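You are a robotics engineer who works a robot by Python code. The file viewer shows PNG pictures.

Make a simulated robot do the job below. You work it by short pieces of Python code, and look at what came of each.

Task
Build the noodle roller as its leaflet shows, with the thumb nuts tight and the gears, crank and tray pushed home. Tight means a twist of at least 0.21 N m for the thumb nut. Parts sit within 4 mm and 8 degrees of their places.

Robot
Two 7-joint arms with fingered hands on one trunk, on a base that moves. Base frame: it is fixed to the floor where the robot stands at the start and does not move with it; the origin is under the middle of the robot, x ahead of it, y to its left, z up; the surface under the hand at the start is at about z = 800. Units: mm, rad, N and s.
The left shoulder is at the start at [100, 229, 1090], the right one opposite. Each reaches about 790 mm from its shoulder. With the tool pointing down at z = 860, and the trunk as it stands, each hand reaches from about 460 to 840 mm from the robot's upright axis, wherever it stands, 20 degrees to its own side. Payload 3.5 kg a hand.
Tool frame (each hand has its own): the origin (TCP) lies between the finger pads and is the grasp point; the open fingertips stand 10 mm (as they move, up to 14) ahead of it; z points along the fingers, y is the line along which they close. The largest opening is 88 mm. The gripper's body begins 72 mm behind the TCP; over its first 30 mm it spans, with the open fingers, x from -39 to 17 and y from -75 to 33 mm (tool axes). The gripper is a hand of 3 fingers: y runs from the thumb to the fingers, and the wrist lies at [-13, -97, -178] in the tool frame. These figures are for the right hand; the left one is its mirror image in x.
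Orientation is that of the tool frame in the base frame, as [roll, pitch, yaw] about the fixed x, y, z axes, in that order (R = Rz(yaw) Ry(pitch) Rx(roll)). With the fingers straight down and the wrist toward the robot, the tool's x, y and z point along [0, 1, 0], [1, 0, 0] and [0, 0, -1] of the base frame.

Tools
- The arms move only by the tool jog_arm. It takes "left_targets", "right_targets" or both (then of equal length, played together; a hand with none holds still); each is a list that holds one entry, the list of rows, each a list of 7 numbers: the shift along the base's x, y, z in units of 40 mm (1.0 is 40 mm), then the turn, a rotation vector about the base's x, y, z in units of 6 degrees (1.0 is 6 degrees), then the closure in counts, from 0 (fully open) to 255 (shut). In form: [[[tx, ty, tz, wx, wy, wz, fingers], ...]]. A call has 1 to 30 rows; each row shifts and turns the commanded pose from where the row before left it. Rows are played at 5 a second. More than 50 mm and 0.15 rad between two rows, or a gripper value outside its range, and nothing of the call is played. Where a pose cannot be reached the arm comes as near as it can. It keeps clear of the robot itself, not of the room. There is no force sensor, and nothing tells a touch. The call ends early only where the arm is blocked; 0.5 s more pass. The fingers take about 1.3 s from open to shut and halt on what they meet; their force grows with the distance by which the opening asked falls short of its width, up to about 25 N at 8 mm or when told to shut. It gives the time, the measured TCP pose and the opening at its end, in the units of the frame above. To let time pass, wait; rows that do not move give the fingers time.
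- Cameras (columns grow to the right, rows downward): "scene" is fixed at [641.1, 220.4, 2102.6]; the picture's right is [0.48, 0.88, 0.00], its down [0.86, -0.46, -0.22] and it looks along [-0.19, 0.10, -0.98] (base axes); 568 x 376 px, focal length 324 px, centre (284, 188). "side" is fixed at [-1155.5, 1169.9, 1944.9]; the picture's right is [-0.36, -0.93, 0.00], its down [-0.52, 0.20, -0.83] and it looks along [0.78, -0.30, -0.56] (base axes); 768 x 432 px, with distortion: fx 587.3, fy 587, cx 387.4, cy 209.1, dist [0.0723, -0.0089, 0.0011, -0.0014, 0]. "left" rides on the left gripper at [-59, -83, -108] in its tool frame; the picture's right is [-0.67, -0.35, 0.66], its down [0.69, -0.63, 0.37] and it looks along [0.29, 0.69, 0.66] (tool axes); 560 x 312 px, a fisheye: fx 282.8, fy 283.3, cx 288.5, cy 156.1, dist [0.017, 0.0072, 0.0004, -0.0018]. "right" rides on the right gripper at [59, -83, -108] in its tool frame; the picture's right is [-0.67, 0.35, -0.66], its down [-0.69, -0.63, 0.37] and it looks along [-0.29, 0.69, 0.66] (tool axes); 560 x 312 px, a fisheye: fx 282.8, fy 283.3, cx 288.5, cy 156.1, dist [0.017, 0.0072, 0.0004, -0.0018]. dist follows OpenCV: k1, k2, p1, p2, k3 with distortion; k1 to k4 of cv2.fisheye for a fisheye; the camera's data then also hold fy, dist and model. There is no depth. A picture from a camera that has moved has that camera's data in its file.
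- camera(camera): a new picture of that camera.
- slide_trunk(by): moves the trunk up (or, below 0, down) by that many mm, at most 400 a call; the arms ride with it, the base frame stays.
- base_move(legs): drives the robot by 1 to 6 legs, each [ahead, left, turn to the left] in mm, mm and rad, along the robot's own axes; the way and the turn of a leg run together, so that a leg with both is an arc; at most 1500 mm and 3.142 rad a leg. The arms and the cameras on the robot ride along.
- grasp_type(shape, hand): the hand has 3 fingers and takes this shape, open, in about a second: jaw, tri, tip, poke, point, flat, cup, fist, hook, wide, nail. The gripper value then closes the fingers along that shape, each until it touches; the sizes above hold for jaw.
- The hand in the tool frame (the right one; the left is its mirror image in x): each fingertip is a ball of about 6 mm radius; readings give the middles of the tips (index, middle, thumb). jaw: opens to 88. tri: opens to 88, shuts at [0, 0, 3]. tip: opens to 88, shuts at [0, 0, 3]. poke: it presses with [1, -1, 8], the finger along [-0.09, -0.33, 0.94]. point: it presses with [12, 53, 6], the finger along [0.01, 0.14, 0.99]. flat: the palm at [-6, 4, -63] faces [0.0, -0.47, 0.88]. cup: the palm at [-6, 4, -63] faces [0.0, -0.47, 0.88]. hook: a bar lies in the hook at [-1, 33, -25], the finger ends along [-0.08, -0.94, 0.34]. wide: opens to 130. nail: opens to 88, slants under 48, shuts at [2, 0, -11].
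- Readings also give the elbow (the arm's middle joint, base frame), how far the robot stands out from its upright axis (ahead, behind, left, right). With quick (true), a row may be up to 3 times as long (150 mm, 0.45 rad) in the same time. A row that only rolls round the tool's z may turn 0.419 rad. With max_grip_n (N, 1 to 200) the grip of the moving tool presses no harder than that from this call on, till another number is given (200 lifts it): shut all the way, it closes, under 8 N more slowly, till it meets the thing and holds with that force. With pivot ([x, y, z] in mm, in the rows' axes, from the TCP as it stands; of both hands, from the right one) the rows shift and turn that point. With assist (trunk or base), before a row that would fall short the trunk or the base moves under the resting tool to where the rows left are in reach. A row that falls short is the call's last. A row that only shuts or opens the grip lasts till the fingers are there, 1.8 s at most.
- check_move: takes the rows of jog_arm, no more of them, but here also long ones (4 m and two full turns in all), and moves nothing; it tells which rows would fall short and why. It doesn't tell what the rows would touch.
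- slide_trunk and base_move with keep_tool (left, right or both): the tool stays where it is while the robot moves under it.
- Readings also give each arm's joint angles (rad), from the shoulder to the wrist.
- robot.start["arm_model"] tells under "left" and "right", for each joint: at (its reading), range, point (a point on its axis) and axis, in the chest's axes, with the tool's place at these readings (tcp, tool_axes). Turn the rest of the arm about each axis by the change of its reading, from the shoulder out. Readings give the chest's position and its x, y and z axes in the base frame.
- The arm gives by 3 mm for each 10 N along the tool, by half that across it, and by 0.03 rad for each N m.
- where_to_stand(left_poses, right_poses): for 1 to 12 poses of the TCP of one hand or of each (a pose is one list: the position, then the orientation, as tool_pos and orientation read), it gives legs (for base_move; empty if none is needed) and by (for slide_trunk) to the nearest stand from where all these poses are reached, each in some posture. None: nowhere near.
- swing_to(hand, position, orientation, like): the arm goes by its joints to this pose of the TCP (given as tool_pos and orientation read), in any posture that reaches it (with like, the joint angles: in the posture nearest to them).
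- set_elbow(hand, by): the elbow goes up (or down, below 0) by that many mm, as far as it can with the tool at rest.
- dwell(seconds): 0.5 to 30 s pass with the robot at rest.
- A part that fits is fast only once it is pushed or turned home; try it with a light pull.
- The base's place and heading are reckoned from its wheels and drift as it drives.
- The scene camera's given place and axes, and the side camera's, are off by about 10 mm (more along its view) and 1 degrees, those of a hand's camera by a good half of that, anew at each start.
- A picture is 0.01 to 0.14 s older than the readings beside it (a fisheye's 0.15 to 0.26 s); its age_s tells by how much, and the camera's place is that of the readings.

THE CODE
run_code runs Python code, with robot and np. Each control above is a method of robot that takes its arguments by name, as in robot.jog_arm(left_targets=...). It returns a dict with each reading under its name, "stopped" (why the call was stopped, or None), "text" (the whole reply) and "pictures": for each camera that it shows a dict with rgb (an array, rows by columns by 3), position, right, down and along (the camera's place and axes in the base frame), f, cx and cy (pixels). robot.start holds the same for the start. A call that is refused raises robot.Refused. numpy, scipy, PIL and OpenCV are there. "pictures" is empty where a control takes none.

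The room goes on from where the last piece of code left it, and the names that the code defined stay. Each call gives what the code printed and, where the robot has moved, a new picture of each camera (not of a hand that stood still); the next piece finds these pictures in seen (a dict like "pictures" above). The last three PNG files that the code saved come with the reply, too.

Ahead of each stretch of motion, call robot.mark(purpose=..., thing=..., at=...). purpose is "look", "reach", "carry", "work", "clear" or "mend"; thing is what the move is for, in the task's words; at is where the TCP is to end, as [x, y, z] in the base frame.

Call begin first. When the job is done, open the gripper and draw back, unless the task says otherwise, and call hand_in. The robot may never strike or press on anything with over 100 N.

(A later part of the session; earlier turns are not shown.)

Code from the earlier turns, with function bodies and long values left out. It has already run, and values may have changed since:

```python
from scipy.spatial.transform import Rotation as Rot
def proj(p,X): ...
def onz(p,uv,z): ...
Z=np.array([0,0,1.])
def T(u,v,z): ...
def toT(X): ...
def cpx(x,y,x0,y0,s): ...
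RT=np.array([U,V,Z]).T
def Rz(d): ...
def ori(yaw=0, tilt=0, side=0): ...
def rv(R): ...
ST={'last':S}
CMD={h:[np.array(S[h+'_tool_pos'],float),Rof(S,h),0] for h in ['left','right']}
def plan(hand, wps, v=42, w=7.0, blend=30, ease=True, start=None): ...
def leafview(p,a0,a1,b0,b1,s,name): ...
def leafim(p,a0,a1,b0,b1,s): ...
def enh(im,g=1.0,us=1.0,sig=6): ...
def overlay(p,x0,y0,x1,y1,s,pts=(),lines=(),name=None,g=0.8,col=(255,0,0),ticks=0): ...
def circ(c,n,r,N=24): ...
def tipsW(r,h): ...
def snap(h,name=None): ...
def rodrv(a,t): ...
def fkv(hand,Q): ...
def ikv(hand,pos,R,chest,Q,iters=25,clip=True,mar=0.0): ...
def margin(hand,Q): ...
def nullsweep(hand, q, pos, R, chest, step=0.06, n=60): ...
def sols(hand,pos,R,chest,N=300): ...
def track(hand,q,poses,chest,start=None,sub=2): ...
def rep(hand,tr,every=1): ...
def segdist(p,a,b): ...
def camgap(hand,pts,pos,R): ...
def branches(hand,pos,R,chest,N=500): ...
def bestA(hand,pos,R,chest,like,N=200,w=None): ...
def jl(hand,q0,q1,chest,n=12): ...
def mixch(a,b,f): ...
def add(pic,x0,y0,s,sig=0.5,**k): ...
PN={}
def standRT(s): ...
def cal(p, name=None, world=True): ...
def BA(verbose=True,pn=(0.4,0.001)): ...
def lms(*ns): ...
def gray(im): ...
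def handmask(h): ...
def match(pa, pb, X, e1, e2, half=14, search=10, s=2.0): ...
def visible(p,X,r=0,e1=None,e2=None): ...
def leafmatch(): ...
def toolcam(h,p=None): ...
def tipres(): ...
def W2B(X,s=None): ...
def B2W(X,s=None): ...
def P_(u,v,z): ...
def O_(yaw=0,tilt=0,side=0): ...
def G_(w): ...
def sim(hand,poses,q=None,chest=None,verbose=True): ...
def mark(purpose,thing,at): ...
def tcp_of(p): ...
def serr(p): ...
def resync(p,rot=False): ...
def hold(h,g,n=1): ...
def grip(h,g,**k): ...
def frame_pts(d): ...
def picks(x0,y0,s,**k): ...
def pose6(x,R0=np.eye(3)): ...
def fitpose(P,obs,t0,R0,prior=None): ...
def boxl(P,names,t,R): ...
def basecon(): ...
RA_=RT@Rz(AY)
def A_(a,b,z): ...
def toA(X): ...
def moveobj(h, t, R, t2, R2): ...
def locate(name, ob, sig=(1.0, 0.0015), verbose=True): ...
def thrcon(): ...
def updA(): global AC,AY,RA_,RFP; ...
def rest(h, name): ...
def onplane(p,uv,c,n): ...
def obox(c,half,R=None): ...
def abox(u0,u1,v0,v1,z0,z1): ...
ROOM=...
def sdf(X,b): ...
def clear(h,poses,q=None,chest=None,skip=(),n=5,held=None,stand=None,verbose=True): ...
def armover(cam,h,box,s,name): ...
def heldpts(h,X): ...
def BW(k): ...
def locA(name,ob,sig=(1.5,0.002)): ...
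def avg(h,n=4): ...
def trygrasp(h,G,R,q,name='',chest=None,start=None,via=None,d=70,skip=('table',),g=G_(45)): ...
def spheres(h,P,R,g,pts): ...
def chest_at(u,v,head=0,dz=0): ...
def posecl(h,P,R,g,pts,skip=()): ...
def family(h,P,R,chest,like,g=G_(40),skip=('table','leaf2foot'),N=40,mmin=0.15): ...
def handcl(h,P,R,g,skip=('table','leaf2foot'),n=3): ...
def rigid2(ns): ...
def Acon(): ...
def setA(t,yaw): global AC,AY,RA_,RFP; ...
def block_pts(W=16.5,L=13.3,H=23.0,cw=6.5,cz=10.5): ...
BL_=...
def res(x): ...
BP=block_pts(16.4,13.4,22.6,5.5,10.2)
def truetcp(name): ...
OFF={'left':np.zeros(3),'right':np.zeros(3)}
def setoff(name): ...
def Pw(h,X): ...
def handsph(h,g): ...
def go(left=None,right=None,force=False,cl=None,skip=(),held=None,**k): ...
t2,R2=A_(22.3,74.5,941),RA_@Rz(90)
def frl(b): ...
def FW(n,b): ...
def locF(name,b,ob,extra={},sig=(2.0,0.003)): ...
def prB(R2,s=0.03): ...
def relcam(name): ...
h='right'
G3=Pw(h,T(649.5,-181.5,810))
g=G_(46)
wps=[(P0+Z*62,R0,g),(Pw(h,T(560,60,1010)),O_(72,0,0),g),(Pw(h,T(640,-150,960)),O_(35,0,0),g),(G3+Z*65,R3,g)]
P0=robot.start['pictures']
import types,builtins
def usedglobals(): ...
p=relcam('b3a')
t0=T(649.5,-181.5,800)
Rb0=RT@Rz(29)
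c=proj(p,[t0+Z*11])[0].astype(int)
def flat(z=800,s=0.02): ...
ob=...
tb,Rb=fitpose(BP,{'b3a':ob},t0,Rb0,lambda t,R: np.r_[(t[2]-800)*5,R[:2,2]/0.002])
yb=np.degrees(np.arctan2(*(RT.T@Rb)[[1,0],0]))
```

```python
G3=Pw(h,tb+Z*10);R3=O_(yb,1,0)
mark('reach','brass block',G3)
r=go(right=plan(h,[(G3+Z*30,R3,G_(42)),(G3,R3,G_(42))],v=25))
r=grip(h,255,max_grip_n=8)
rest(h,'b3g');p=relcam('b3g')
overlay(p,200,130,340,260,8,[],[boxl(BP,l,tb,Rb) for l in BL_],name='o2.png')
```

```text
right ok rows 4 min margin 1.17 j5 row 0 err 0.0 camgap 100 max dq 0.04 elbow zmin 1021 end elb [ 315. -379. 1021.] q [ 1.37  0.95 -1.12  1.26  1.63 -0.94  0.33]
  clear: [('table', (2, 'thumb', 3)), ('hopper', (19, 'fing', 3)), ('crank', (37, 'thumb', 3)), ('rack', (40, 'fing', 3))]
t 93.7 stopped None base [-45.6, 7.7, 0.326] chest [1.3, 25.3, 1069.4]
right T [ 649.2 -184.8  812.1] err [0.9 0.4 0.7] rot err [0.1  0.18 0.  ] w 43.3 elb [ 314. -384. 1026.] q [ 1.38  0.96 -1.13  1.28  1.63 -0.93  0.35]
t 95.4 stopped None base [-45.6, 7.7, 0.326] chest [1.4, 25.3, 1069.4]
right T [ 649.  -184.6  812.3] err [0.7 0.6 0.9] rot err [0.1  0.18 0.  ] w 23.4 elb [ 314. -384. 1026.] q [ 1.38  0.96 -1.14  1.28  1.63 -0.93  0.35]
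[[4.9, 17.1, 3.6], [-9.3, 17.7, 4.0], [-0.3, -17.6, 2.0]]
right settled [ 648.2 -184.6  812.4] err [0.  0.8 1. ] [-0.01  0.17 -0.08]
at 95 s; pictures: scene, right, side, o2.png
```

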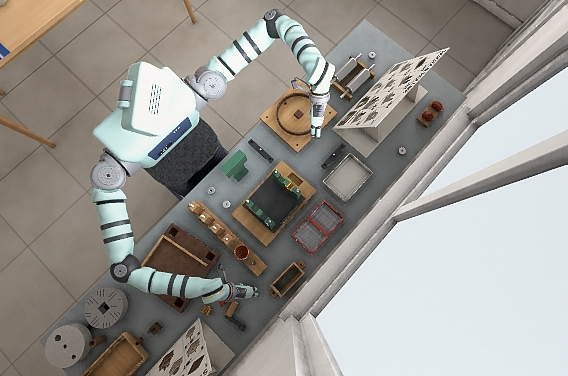

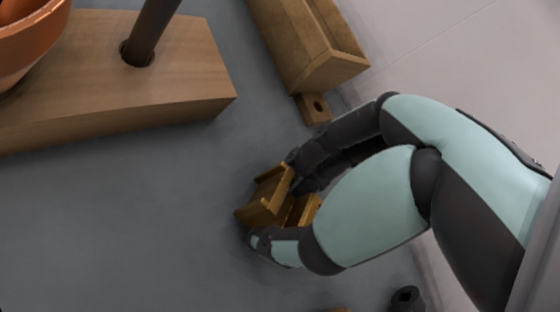

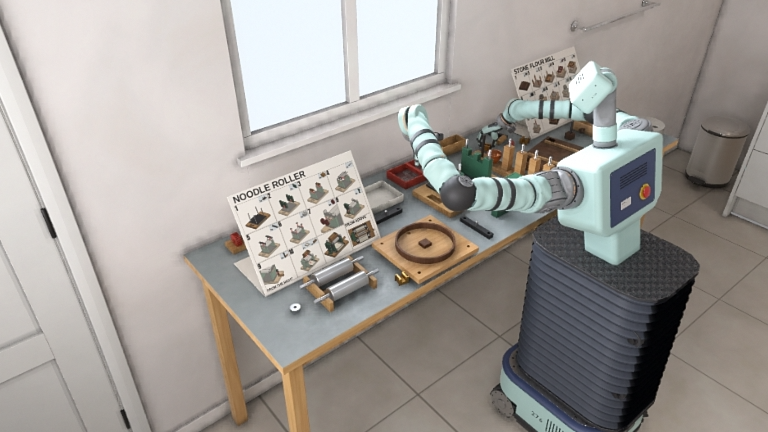

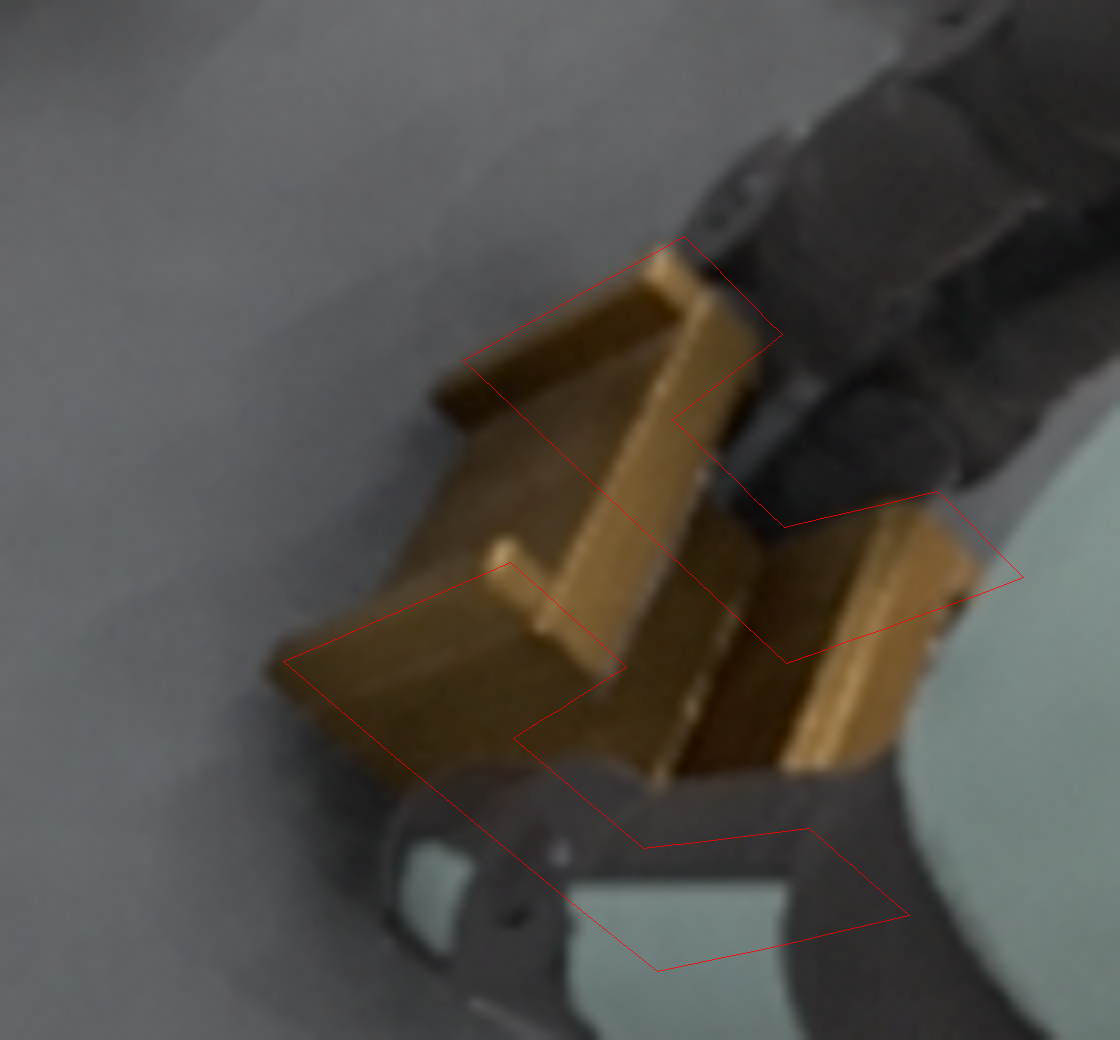

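```python
def moveobj(h,t,R,t2,R2):
    Rs,ts=standRT(ST['stand']);P=B2W(CMD[h][0])+OFF[h];Rh=Rs@CMD[h][1];D=R2@R.T
    return W2B(t2+D@(P-t)-OFF[h]),Rs.T@D@Rh
t2=A_(22.3,-74.5,937.5);R2=RA_@Rz(90)
P,R=moveobj(h,tb,Rb,t2,R2)
held=heldpts(h,[Rb@x+tb for x in BP.values()])
Pa,Ra=CMD[h][0],CMD[h][1]
wps=[(Pa+Z*50,Ra,None),(Pw(h,T(630,-140,965)),O_(45,1,0),None),(P+Z*45,R,None),(P,R,None)]
ps=plan(h,wps)
mark('carry','brass block',P-Z*29)
r=go(right=ps,held=held,cl=8,skip=('table','frameR'))
tb,Rb=t2,R2
rest(h,'b3h');snap('left','b3hL');p=relcam('b3h');PN['b3hL']=PN['b2hL'].copy()
bl=[boxl(BP,l,tb,Rb) for l in BL_]
overlay(p,100,60,340,300,5,[],frl(-74.5)+bl,name='o1.png')
c=proj(cal('b3hL'),[t2])[0].astype(int);print(c)
```

```text
right ok rows 13 min margin 0.57 j5 row 10 err 0.0 camgap 92 max dq 0.10 elbow zmin 1035 end elb [ 364. -278. 1067.] q [ 1.65  0.66 -1.01  1.38  2.23 -1.44 -0.15]
  clear: [('rod54-74', (15, 'fing', 12)), ('hopper', (33, 'fing', 0)), ('rack', (38, 'held', 0)), ('crank', (39, 'held', 0))]
t 98.4 stopped None base [-45.6, 7.7, 0.326] chest [1.2, 26.2, 1070.4]
right T [515.3  50.9 948.2] err [ 0.9  0.2 -0.7] rot err [0.05 0.22 0.01] w 23.2 elb [ 365. -277. 1065.] q [ 1.64  0.65 -0.99  1.39  2.22 -1.45 -0.13]
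right settled [514.7  50.7 949.2] err [0.3 0.2 0.3] [-0.03  0.1  -0.05]
[354 -12]
at 98 s; pictures: scene, right, side, o1.png
```

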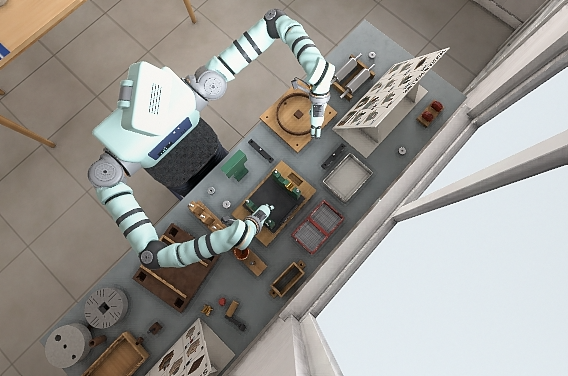

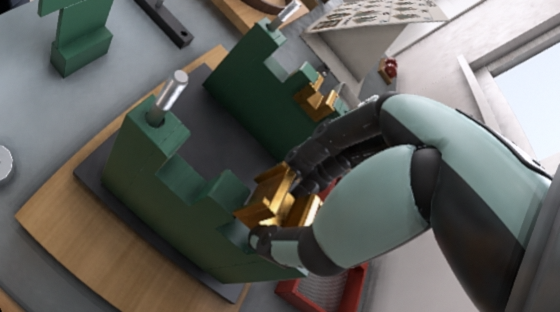

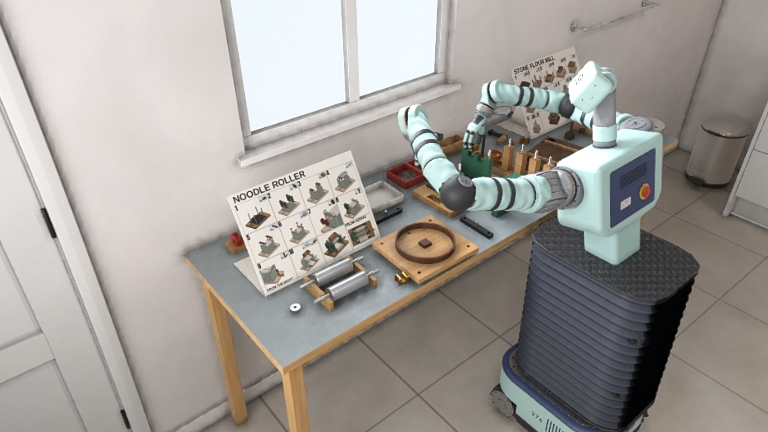

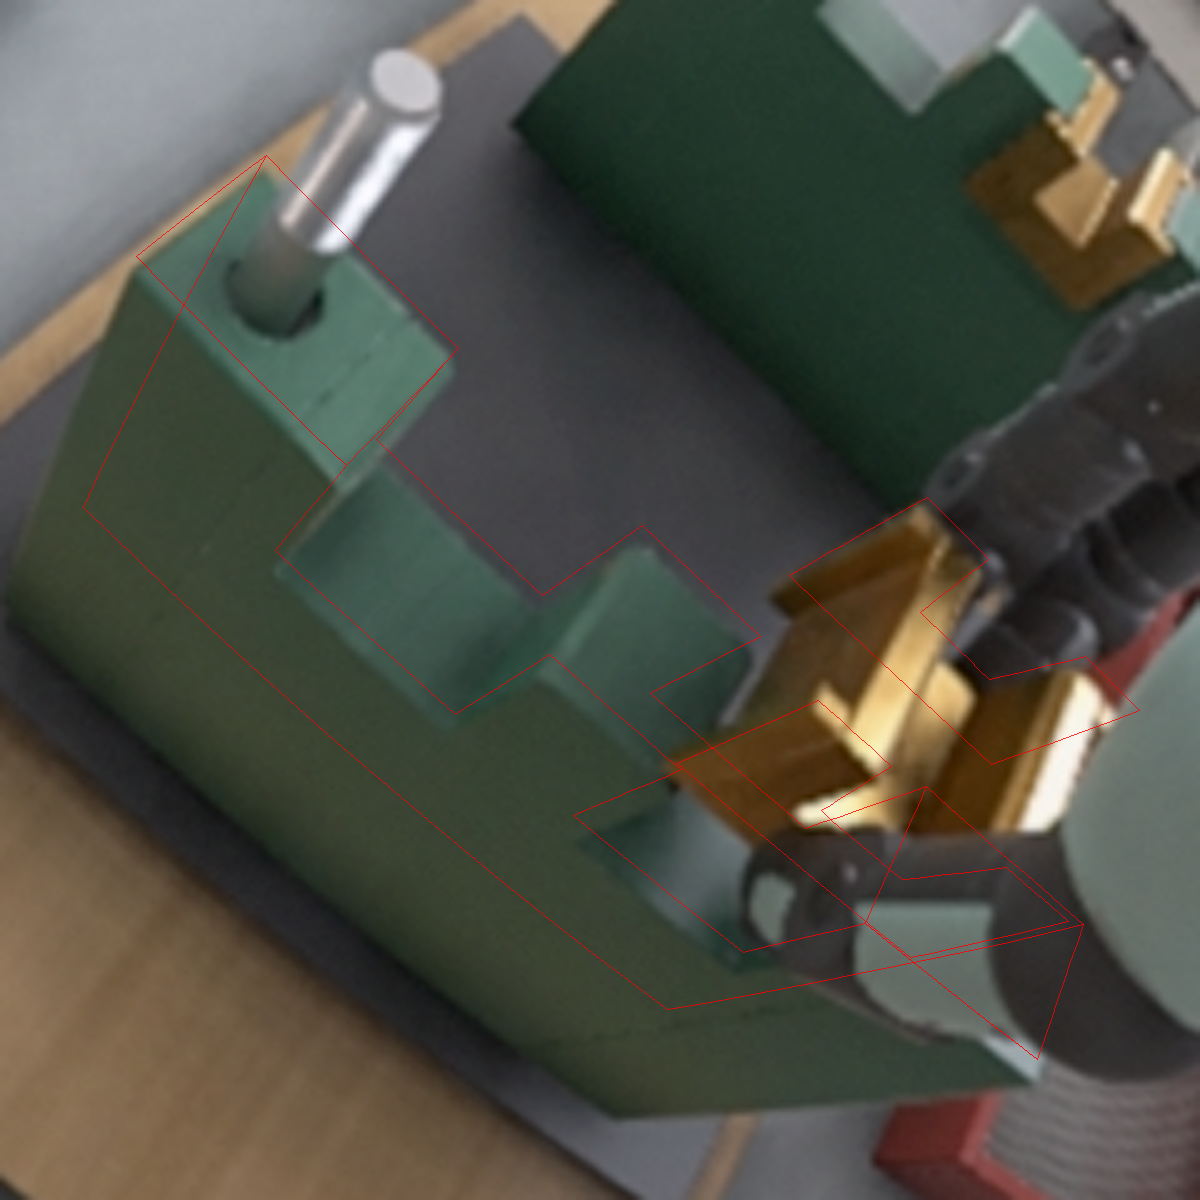

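```python
Pt,Rt=truetcp('b2h');inh2=Rt.T@(T(517,203.3,939.2)-Pt);print('B2 in hand',inh2.round(1))
fR=picks(100,60,5,tFR=(263,172),tBR=(133,272),tiFR=(455,368),tiBR=(335,487),soBR=(275,575),siBR=(452,735),mFR=(640,543),mBR=(540,678),mFL=(755,655),mBL=(668,790),siBL=(578,845),soBL=(738,972),bBR=(2,605),bBL=(615,1120),tBL=(1035,1080))
locF('b3h',-74.5,fR,sig=(3,0.003))
Pt,Rt=truetcp('b3h');print('true-cmd',toT(Pt-B2W(CMD[h][0])).round(1))
ob=picks(100,60,5,tBL=(920,505),bBL=(770,598),tFL=(815,708),bFL=(665,765),ctFL=(875,780),ctBR=(1078,672),cFL=(790,822))
def prH(Pt,Rt,inh,R2,sp=(1.5,0.5,0.8),sr=0.03): return lambda t,R: np.r_[(Rt.T@(t-Pt)-inh)/np.array(sp)*0.7,rv(R@R2.T)/sr*0.7]
tb,Rb=fitpose(BP,{'b3h':ob},t2,R2,prH(Pt,Rt,inh2,R2))
print(toA(tb).round(1),np.degrees(RA_.T@rv(Rb@R2.T)).round(1),(Rt.T@(tb-Pt)).round(1))
overlay(cal('b3h'),190,130,340,260,8,[],frl(-74.5)+[boxl(BP,l,tb,Rb) for l in BL_],name='o1.png')
overlay(cal('b2h'),190,130,340,260,8,[],frl(74.5)+[boxl(BP,l,T(517,203.3,939.2),R2) for l in BL_],name='o2.png')
```

```text
B2 in hand [-0.5 -1.7 10.2]
locate b3h [ 1.7  3.2 -1.2] [-0.03 -0.19 -0.39] rms px 0.74
true-cmd [ 1.1  3.9 -0.9]
rms 1.15 max 3.17 t [514.9  52.6 937.3] sd [0.3 0.3 0.4] [0.6  0.7  0.44]
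[[ 0.002 -1.     0.019]
 [ 1.     0.002  0.009]
 [-0.009  0.019  1.   ]]
[ 20.7 -74.3 937.3] [-0.5  1.1 -0.8] [ 0.6 -2.  10.7]
at 98 s; pictures: o1.png, o2.png
```

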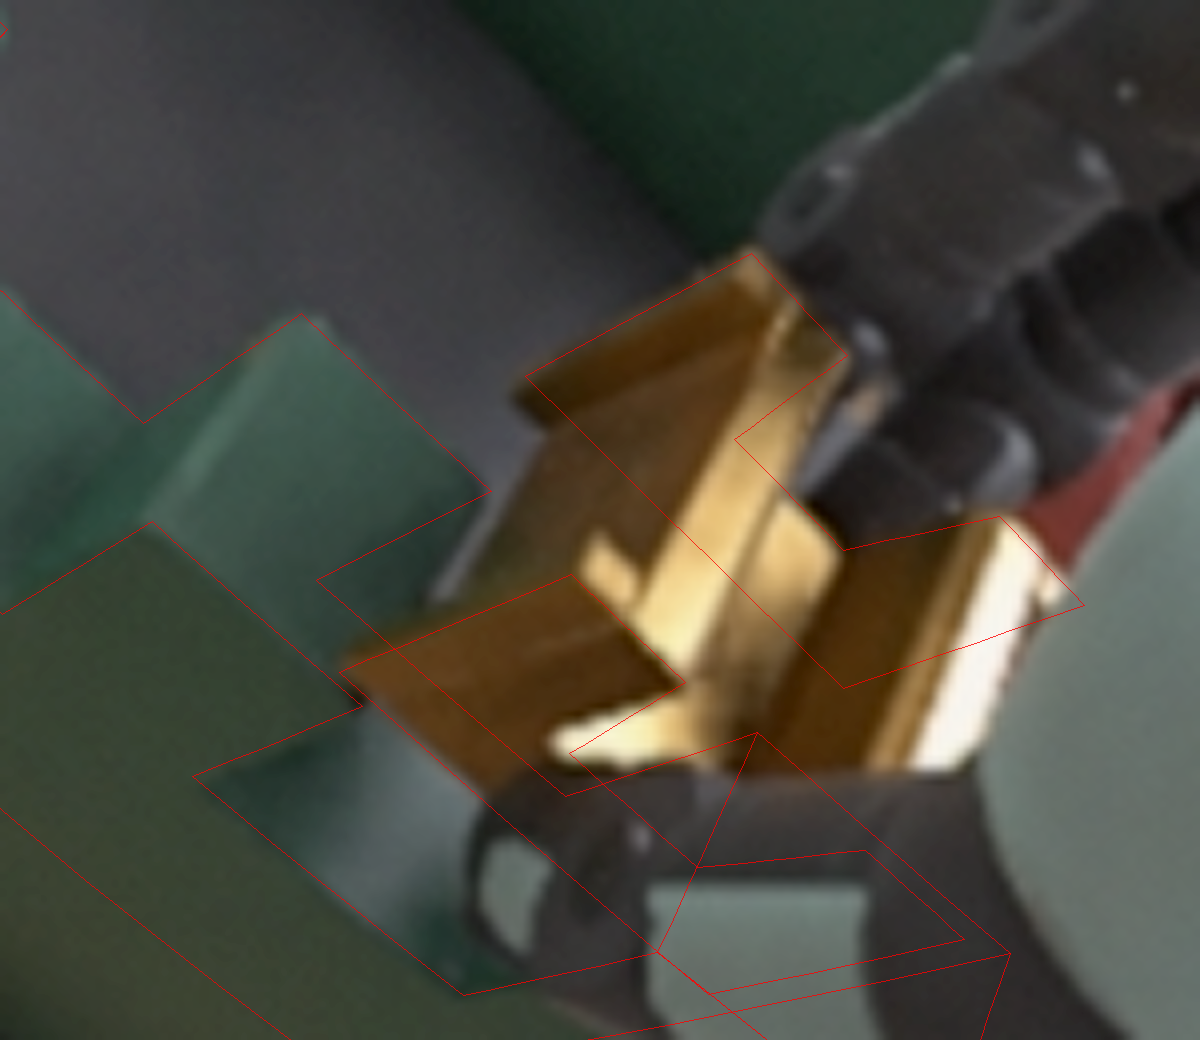

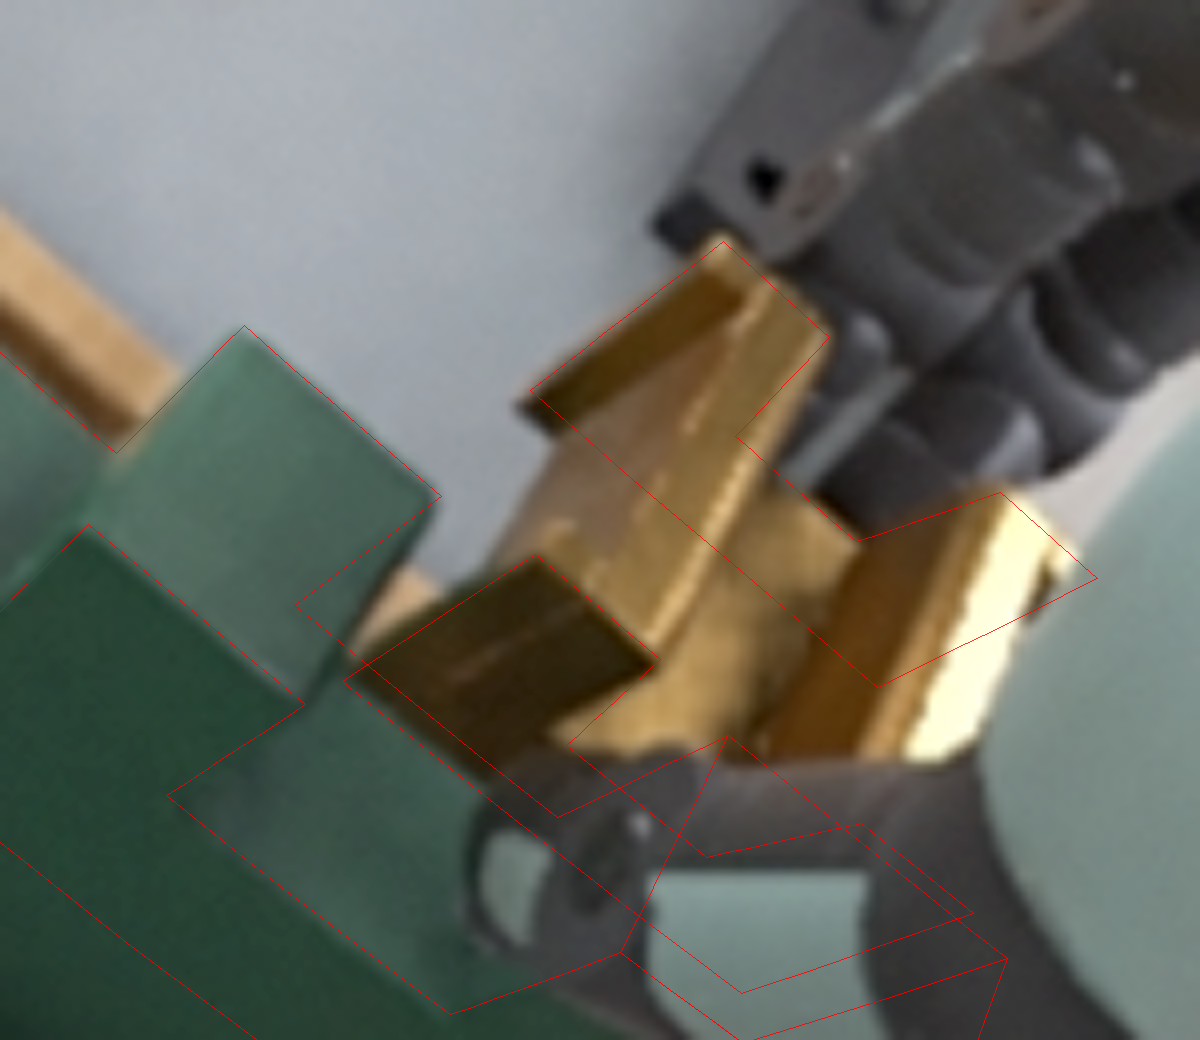

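```python
Rbh=Rot.from_rotvec(0.6*rv(Rb@R2.T)).as_matrix()@R2
P,R=moveobj(h,tb,Rbh,A_(22.2,-74.5,933.5),R2)
mark('carry','brass block',P-Z*25.5)
ps=plan(h,[(P,R,None)],v=4,ease=False)+plan(h,[(P-Z*25.3,R,None)],v=6,start=[P,R,255])
r=go(right=ps,skip=('frameR',))
tb=A_(22.2,-74.5,908.2);Rb=R2
rest(h,'b3j');relcam('b3j')
overlay(cal('b3j'),190,130,340,260,8,[],frl(-74.5)+[boxl(BP,l,tb,Rb) for l in BL_],name='o1.png')
```

```text
right ok rows 8 min margin 0.65 j5 row 0 err 0.0 camgap 92 max dq 0.02 elbow zmin 1046 end elb [ 362. -279. 1046.] q [ 1.58  0.64 -0.99  1.4   2.16 -1.4  -0.19]
  clear: [('rod54-74', (14, 'fing', 7)), ('rod-54-74', (59, 'knuck', 7)), ('wood', (78, 'thumb', 7)), ('postpins', (80, 'cam', 7))]
t 100.3 stopped None base [-45.6, 7.8, 0.326] chest [0.9, 26.3, 1070.4]
right T [516.7  51.2 921.4] err [0.9 0.8 1.6] rot err [-0.21  0.13  0.02] w 21.0 elb [ 361. -280. 1048.] q [ 1.59  0.64 -0.99  1.4   2.16 -1.41 -0.18]
right settled [516.2  51.3 920.9] err [0.4 1.  1.1] [-0.15 -0.06  0.02]
at 100 s; pictures: scene, right, side, o1.png
```

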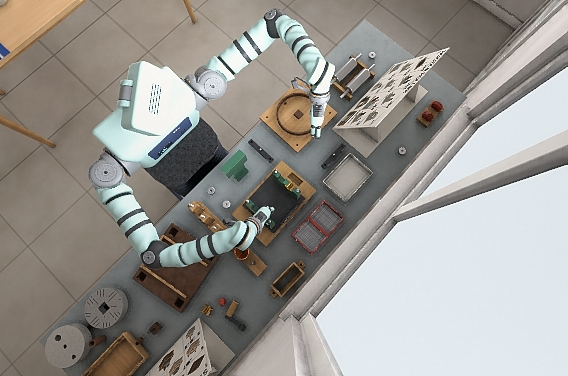

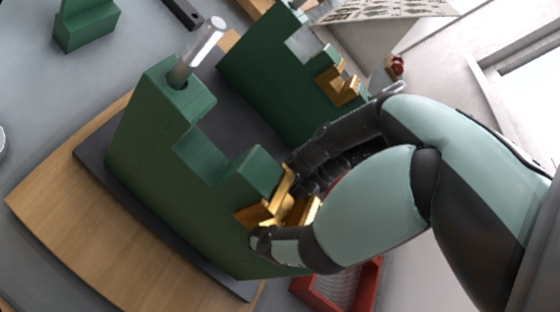

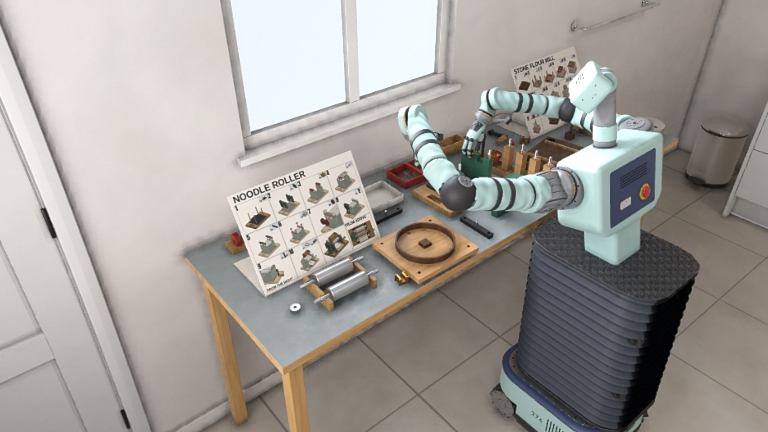

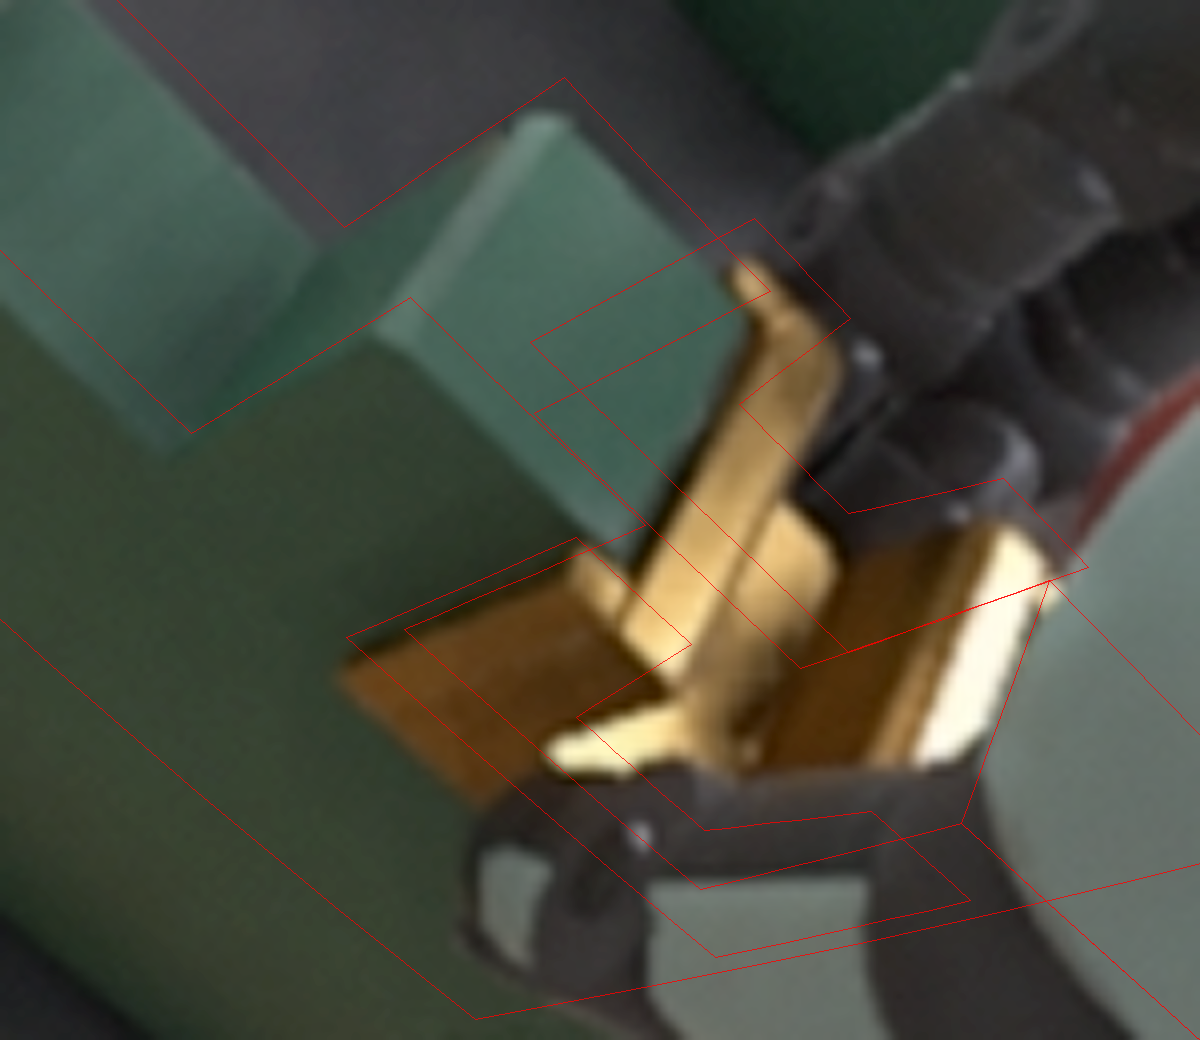

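```python
t4=T(586,-342,800);R4=RT@Rz(102)
# look at B4 in the last pictures
for nm in ['b3a','b2b','b2a','r2','a2R','a1R']:
    print(nm,proj(cal(nm),[t4+Z*11]).round(0),np.linalg.norm(cal(nm)['position']-t4).round(0))
for tilt in (-8,-4,0):
  for side in (-20,-15,-10,-5,0):
    Rg=ori(102,tilt,side);Pg=t4+Z*10.5
    D=RA_@Rz(90)@R4.T;Pp=A_(-22.3,-74.5,907.6+10.5)
    print(tilt,side,handcl(h,Pg,Rg,G_(38)),'| place',handcl(h,Pp,D@Rg,G_(38),skip=('frameR',),n=1))
```

```text
b3a [[264. 462.]] 248.0
b2b [[406. 416.]] 400.0
b2a [[263. 308.]] 529.0
r2 [[341. 251.]] 553.0
a2R [[233. 281.]] 527.0
a1R [[343. 319.]] 609.0
-8 -20 [(6.7, 'leaf2', 'thumb'), (8.0, 'redcap', 'fing'), (19.9, 'millbase', 'knuck')] | place [(11.2, 'rod-54-74', 'palm')]
-8 -15 [(6.3, 'leaf2', 'thumb'), (7.5, 'redcap', 'fing'), (24.8, 'millbase', 'knuck')] | place [(14.1, 'rod-54-74', 'thumb')]
-8 -10 [(6.1, 'leaf2', 'thumb'), (6.4, 'redcap', 'fing'), (29.7, 'millbase', 'knuck')] | place [(16.8, 'rod-54-74', 'thumb')]
-8 -5 [(5.3, 'redcap', 'fing'), (5.9, 'leaf2', 'thumb'), (34.6, 'millbase', 'knuck')] | place [(19.9, 'rod-54-74', 'thumb')]
-8 0 [(2.4, 'leaf2', 'wrist'), (4.3, 'redcap', 'fing'), (38.7, 'millbase', 'fing')] | place [(23.2, 'rod-54-74', 'thumb')]
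-4 -20 [(4.5, 'leaf2', 'thumb'), (8.9, 'redcap', 'fing'), (20.9, 'millbase', 'knuck')] | place [(10.0, 'rod-54-74', 'palm')]
-4 -15 [(4.2, 'leaf2', 'thumb'), (8.4, 'redcap', 'fing'), (26.0, 'millbase', 'knuck')] | place [(13.4, 'rod-54-74', 'palm')]
-4 -10 [(4.0, 'leaf2', 'thumb'), (8.0, 'redcap', 'fing'), (31.1, 'millbase', 'knuck')] | place [(17.3, 'rod-54-74', 'palm')]
-4 -5 [(4.0, 'leaf2', 'thumb'), (7.6, 'redcap', 'fing'), (35.8, 'millbase', 'fing')] | place [(21.6, 'rod-54-74', 'palm')]
-4 0 [(-1.0, 'leaf2', 'wrist'), (6.5, 'redcap', 'fing'), (39.0, 'millbase', 'fing')] | place [(24.6, 'rod-54-74', 'fing')]
0 -20 [(2.4, 'leaf2', 'thumb'), (10.1, 'redcap', 'fing'), (21.9, 'millbase', 'knuck')] | place [(9.5, 'rod-54-74', 'palm')]
0 -15 [(2.2, 'leaf2', 'thumb'), (9.5, 'redcap', 'fing'), (27.2, 'millbase', 'knuck')] | place [(12.9, 'rod-54-74', 'palm')]
0 -10 [(2.2, 'leaf2', 'thumb'), (8.9, 'redcap', 'fing'), (32.5, 'millbase', 'knuck')] | place [(16.9, 'rod-54-74', 'palm')]
0 -5 [(1.5, 'leaf2', 'thumb'), (8.4, 'redcap', 'fing'), (36.4, 'millbase', 'fing')] | place [(21.2, 'rod-54-74', 'palm')]
0 0 [(-4.6, 'leaf2', 'wrist'), (8.0, 'redcap', 'fing'), (39.4, 'millbase', 'fing')] | place [(24.8, 'rod-54-74', 'fing')]
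at 100 s; pictures: none, as the robot has not moved
```

```python
g=G_(44)
Pa,Ra=CMD[h][0],CMD[h][1]
G4=Pw(h,t4+Z*10.5);RG4=O_(102,-6,-15)
wps=[(Pa+Z*62,Ra,g),(Pw(h,T(540,-120,1000)),O_(95,-2,-6),g),(Pw(h,T(562,-310,940)),RG4,g),(G4-RG4[:,2]*62,RG4,g)]
ps=plan(h,wps,start=[Pa,Ra,g]);ok,q=sim(h,ps);o=clear(h,ps,n=6)
ps2=plan(h,[(G4,RG4,G_(38))],start=ps[-1]);sim(h,ps2,q);clear(h,ps2,q,n=6)
if ok and o[0][1][0]>8:
    mark('clear','brass block',Pa+Z*62)
    grip(h,g)
    mark('reach','brass block',G4)
    r=go(right=plan(h,wps))
    rest(h,'b4a');p=relcam('b4a')
    c=proj(p,[t4+Z*11])[0].astype(int);print(c-50)
    overlay(p,c[0]-50,c[1]-50,c[0]+50,c[1]+50,11,[],[boxl(BP,l,t4,R4) for l in BL_],name='o2.png')
    overlay(p,0,0,560,312,2.4,[],[boxl(BP,l,t4,R4) for l in BL_]+[circ(T(607,-282,816),Z,15)],name='o1.png')
```

```text
right ok rows 14 min margin 0.33 j5 row 10 err 0.0 camgap 70 max dq 0.12 elbow zmin 1029 end elb [ 262. -439. 1029.] q [ 1.17  1.17 -0.68  1.13  2.46 -1.78 -1.15]
  clear: [('frameR', (11, 'fing', 0)), ('rod54-74', (18, 'fing', 2)), ('millbase', (30, 'fing', 13)), ('leaf2', (32, 'thumb', 13)), ('redcap', (53, 'fing', 13)), ('table', (58, 'fing', 13))]
right ok rows 2 min margin 0.45 j5 row 0 err 0.0 camgap 82 max dq 0.10 elbow zmin 1001 end elb [ 278. -417. 1001.] q [ 1.15  1.04 -0.68  0.95  2.37 -1.73 -1.3 ]
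  clear: [('table', (-1, 'fing', 1)), ('leaf2', (5, 'thumb', 1)), ('leaf2foot', (8, 'thumb', 1)), ('redcap', (11, 'fing', 1)), ('millbase', (24, 'knuck', 1)), ('crank', (41, 'fing', 1))]
t 101.7 stopped None base [-45.6, 7.7, 0.326] chest [1.0, 26.2, 1070.4]
right T [516.8  50.8 921. ] err [1.  0.4 1.2] rot err [-0.2   0.01  0.02] w 41.1 elb [ 361. -280. 1048.] q [ 1.59  0.64 -0.99  1.4   2.16 -1.41 -0.18]
[[5.1, 27.7, 4.0], [-10.0, 28.1, 2.5], [0.0, -27.9, 3.0]]
right ok rows 14 min margin 0.33 j5 row 10 err 0.0 camgap 70 max dq 0.12 elbow zmin 1029 end elb [ 262. -439. 1029.] q [ 1.17  1.17 -0.68  1.13  2.46 -1.78 -1.14]
  clear: [('frameR', (11, 'fing', 0)), ('rod54-74', (18, 'fing', 2)), ('millbase', (30, 'fing', 13)), ('leaf2', (32, 'thumb', 13))]
t 105.1 stopped None base [-45.6, 7.7, 0.326] chest [1.5, 23.9, 1071.4]
right T [ 567.9 -341.4  870.1] err [ 0.7 -0.7 -1.4] rot err [ 0.09 -0.11 -0.03] w 41.1 elb [ 260. -442. 1030.] q [ 1.18  1.18 -0.7   1.14  2.46 -1.76 -1.15]
right settled [ 568.3 -340.9  870.8] err [ 1.3 -0.  -0.7] [ 0.14 -0.12  0.07]
[171 179]
at 105 s; pictures: scene, right, side, o2.png, o1.png
```

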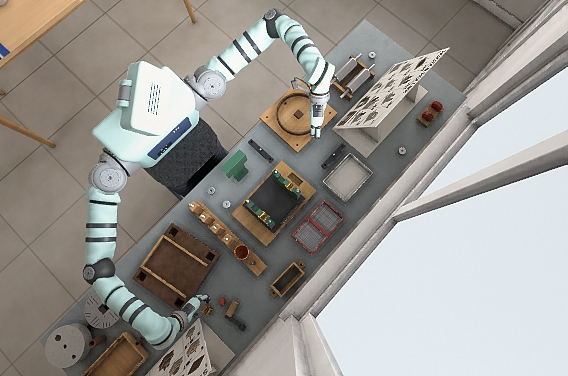

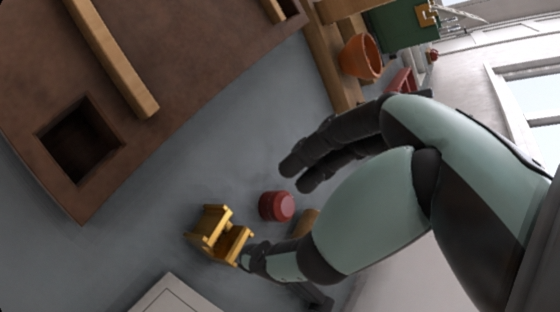

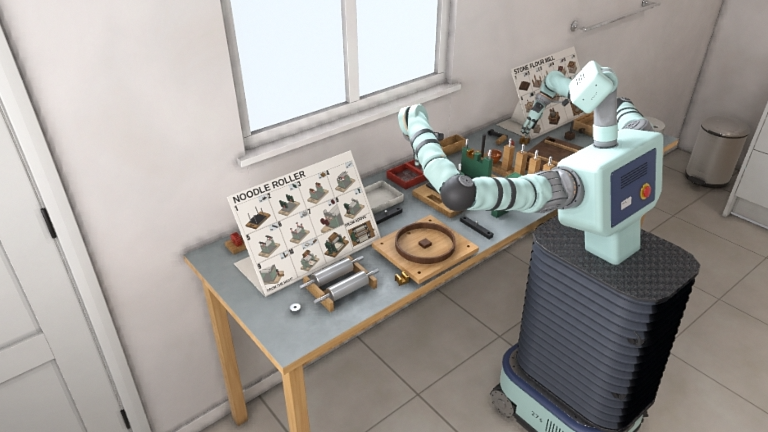

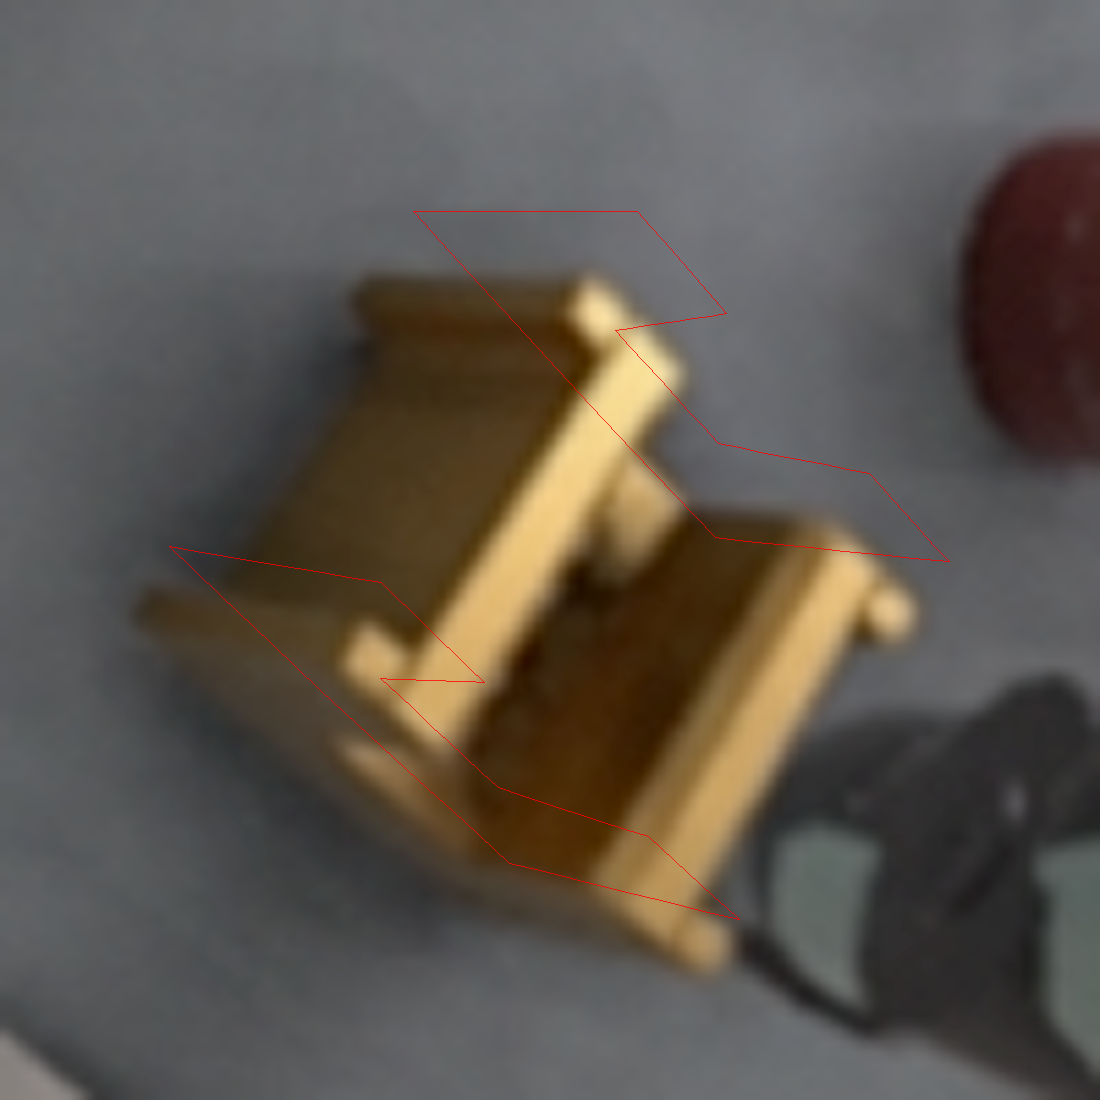

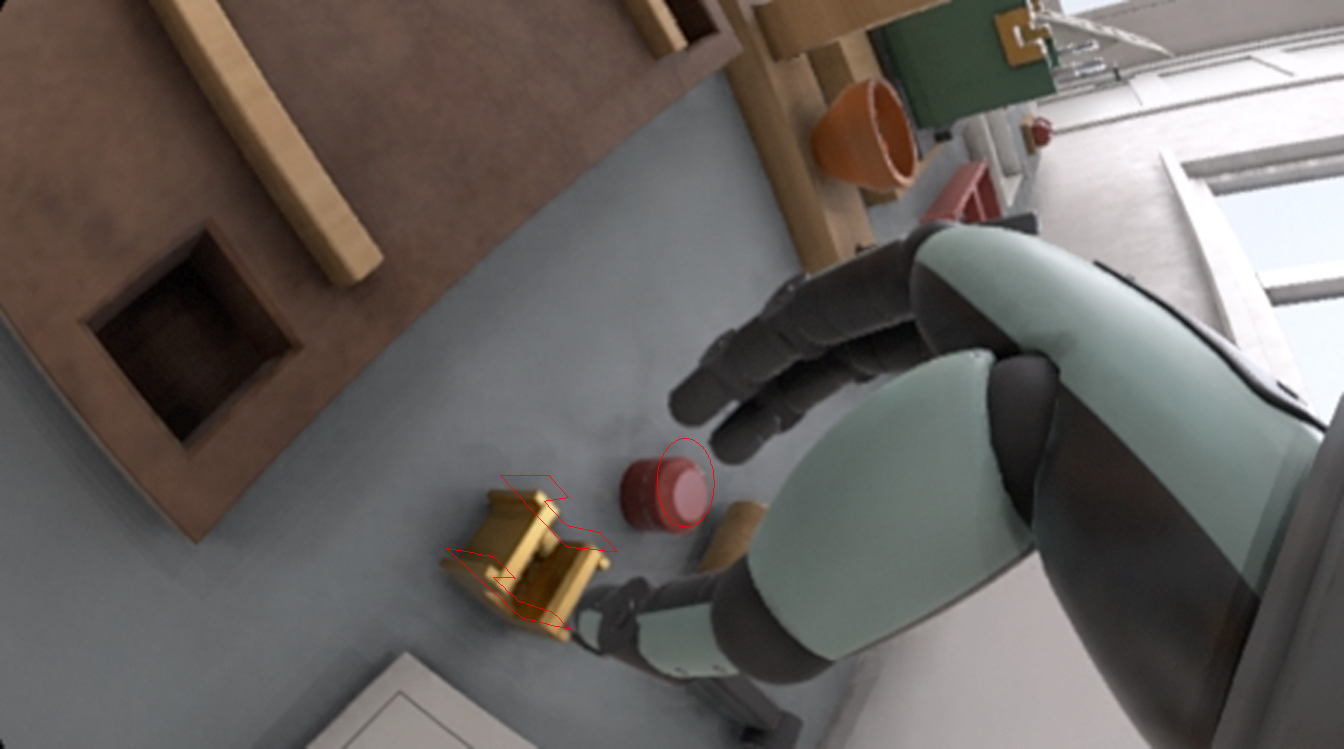

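```python
ob=picks(171,179,11,tBL=(590,272),bBL=(358,278),ctBL=(688,378),cBR=(680,510),ctBR=(835,520),tBR=(925,615),tFL=(340,660),bFL=(130,615),ctFL=(445,760),tFR=(708,980),ctFR=(600,900))
tb,Rb=fitpose(BP,{'b4a':ob},t4,R4,lambda t,R: np.r_[(t[2]-800)*5,R[:2,2]/0.002])
yb=np.degrees(np.arctan2(*(RT.T@Rb)[[1,0],0]));print(yb)
p=cal('b4a')
for nm,(x,y),z in [('leafcorner',(407,652),806),('leaf e1',(310,746),806),('leaf e2',(533,746),850),('cap top',(688,493),818),('mill',(197,543),845)]:
    print(nm,toT(onz(p,cpx(x,y,0,0,2.4),z)).round(1))
overlay(p,171,179,271,279,8,[],[boxl(BP,l,tb,Rb) for l in BL_],name='o2.png')
c,hf,Rl=ROOM['leaf2'];print(toT(c),hf,RT.T@Rl)
overlay(p,100,200,300,312,5,[],[[c+Rl@(hf*np.array(s)) for s in [(-1,1,-1),(-1,1,-0.2)]],[c+Rl@(hf*np.array(s)) for s in [(-1,1,-1),(-1,0.5,-1)]]],name='o1.png')
```

```text
rms 0.52 max 1.28 t [ 587.1 -346.5  800. ] sd [0.1 0.1 0.1] [0.06 0.06 0.37]
[[-0.228 -0.974 -0.   ]
 [ 0.974 -0.228  0.   ]
 [-0.    -0.     1.   ]]
103.20818755676716
leafcorner [ 583.4 -386.5  806. ]
leaf e1 [ 583.  -421.1  806. ]
leaf e2 [ 597.  -389.4  850. ]
cap top [ 608.6 -285.7  818. ]
mill [ 523.1 -414.2  845. ]
[ 657. -591.  935.] [  3. 210. 153.] [[ 0.86593955 -0.01408092  0.49995043]
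 [ 0.01219443  0.99990086  0.00704046]
 [-0.5         0.          0.8660254 ]]
at 105 s; pictures: o2.png, o1.png
```

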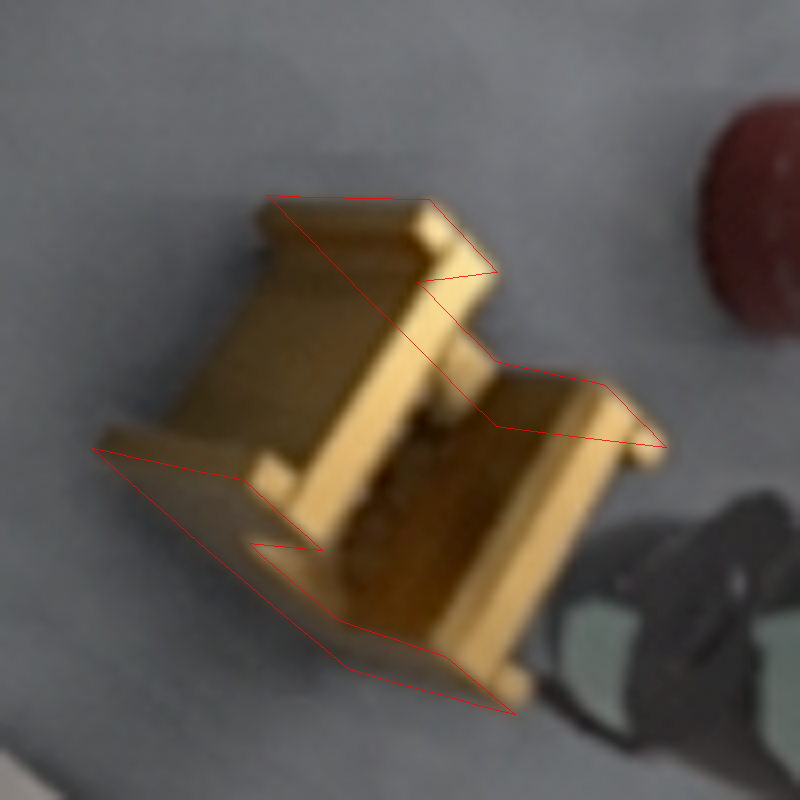

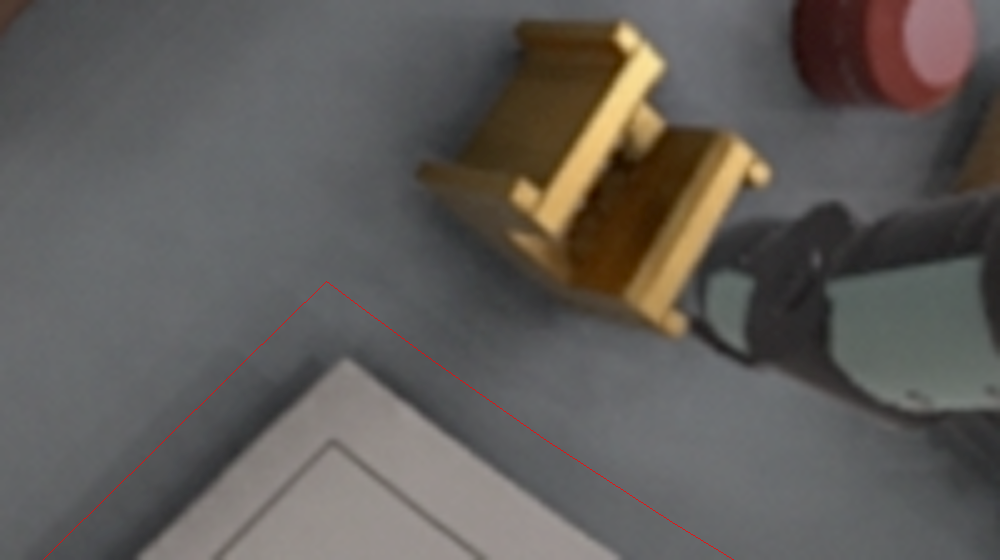

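```python
c,hf,Rl=ROOM['leaf2'];ROOM['leaf2']=(c+T(2,-6,0),hf,Rl)
c,hf,Rl=ROOM['leaf2foot'];ROOM['leaf2foot']=(c+T(2,-6,0),hf,Rl)
ROOM['redcap']=obox(T(608.6,-285.7,809),[14,14,9])
G4=Pw(h,tb+Z*11.2);RG4=O_(yb,-1.5,-12);g=G_(38)
print(handcl(h,tb+Z*11.2,ori(yb,-1.5,-12),g))
mark('reach','brass block',G4)
ps=plan(h,[(G4-RG4[:,2]*35,RG4,g),(G4,RG4,g)],v=16)
r=go(right=ps,cl=4,skip=('table',))
rest(h,'b4b');p=relcam('b4b')
overlay(p,130,100,380,312,5,[],[boxl(BP,l,tb,Rb) for l in BL_],name='o2.png')
```

```text
[(4.5, 'leaf2', 'thumb'), (10.8, 'redcap', 'fing'), (30.6, 'millbase', 'knuck')]
right ok rows 5 min margin 0.33 j5 row 2 err 0.0 camgap 80 max dq 0.15 elbow zmin 1008 end elb [ 299. -397. 1008.] q [ 1.24  0.97 -0.73  0.72  2.5  -1.9  -1.34]
  clear: [('leaf2', (4, 'thumb', 4)), ('leaf2foot', (9, 'thumb', 4)), ('redcap', (14, 'fing', 4)), ('millbase', (29, 'fing', 2))]
t 106.5 stopped None base [-45.6, 7.7, 0.326] chest [2.0, 24.1, 1071.3]
right T [ 585.9 -348.4  813.3] err [ 0.7 -0.2  0.7] rot err [ 0.09 -0.01 -0.03] w 37.8 elb [ 294. -397. 1006.] q [ 1.23  0.98 -0.71  0.74  2.5  -1.9  -1.33]
right settled [ 585.5 -347.7  813.9] err [0.5 0.6 1.3] [ 0.2  -0.13  0.03]
at 106 s; pictures: scene, right, side, o2.png
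```

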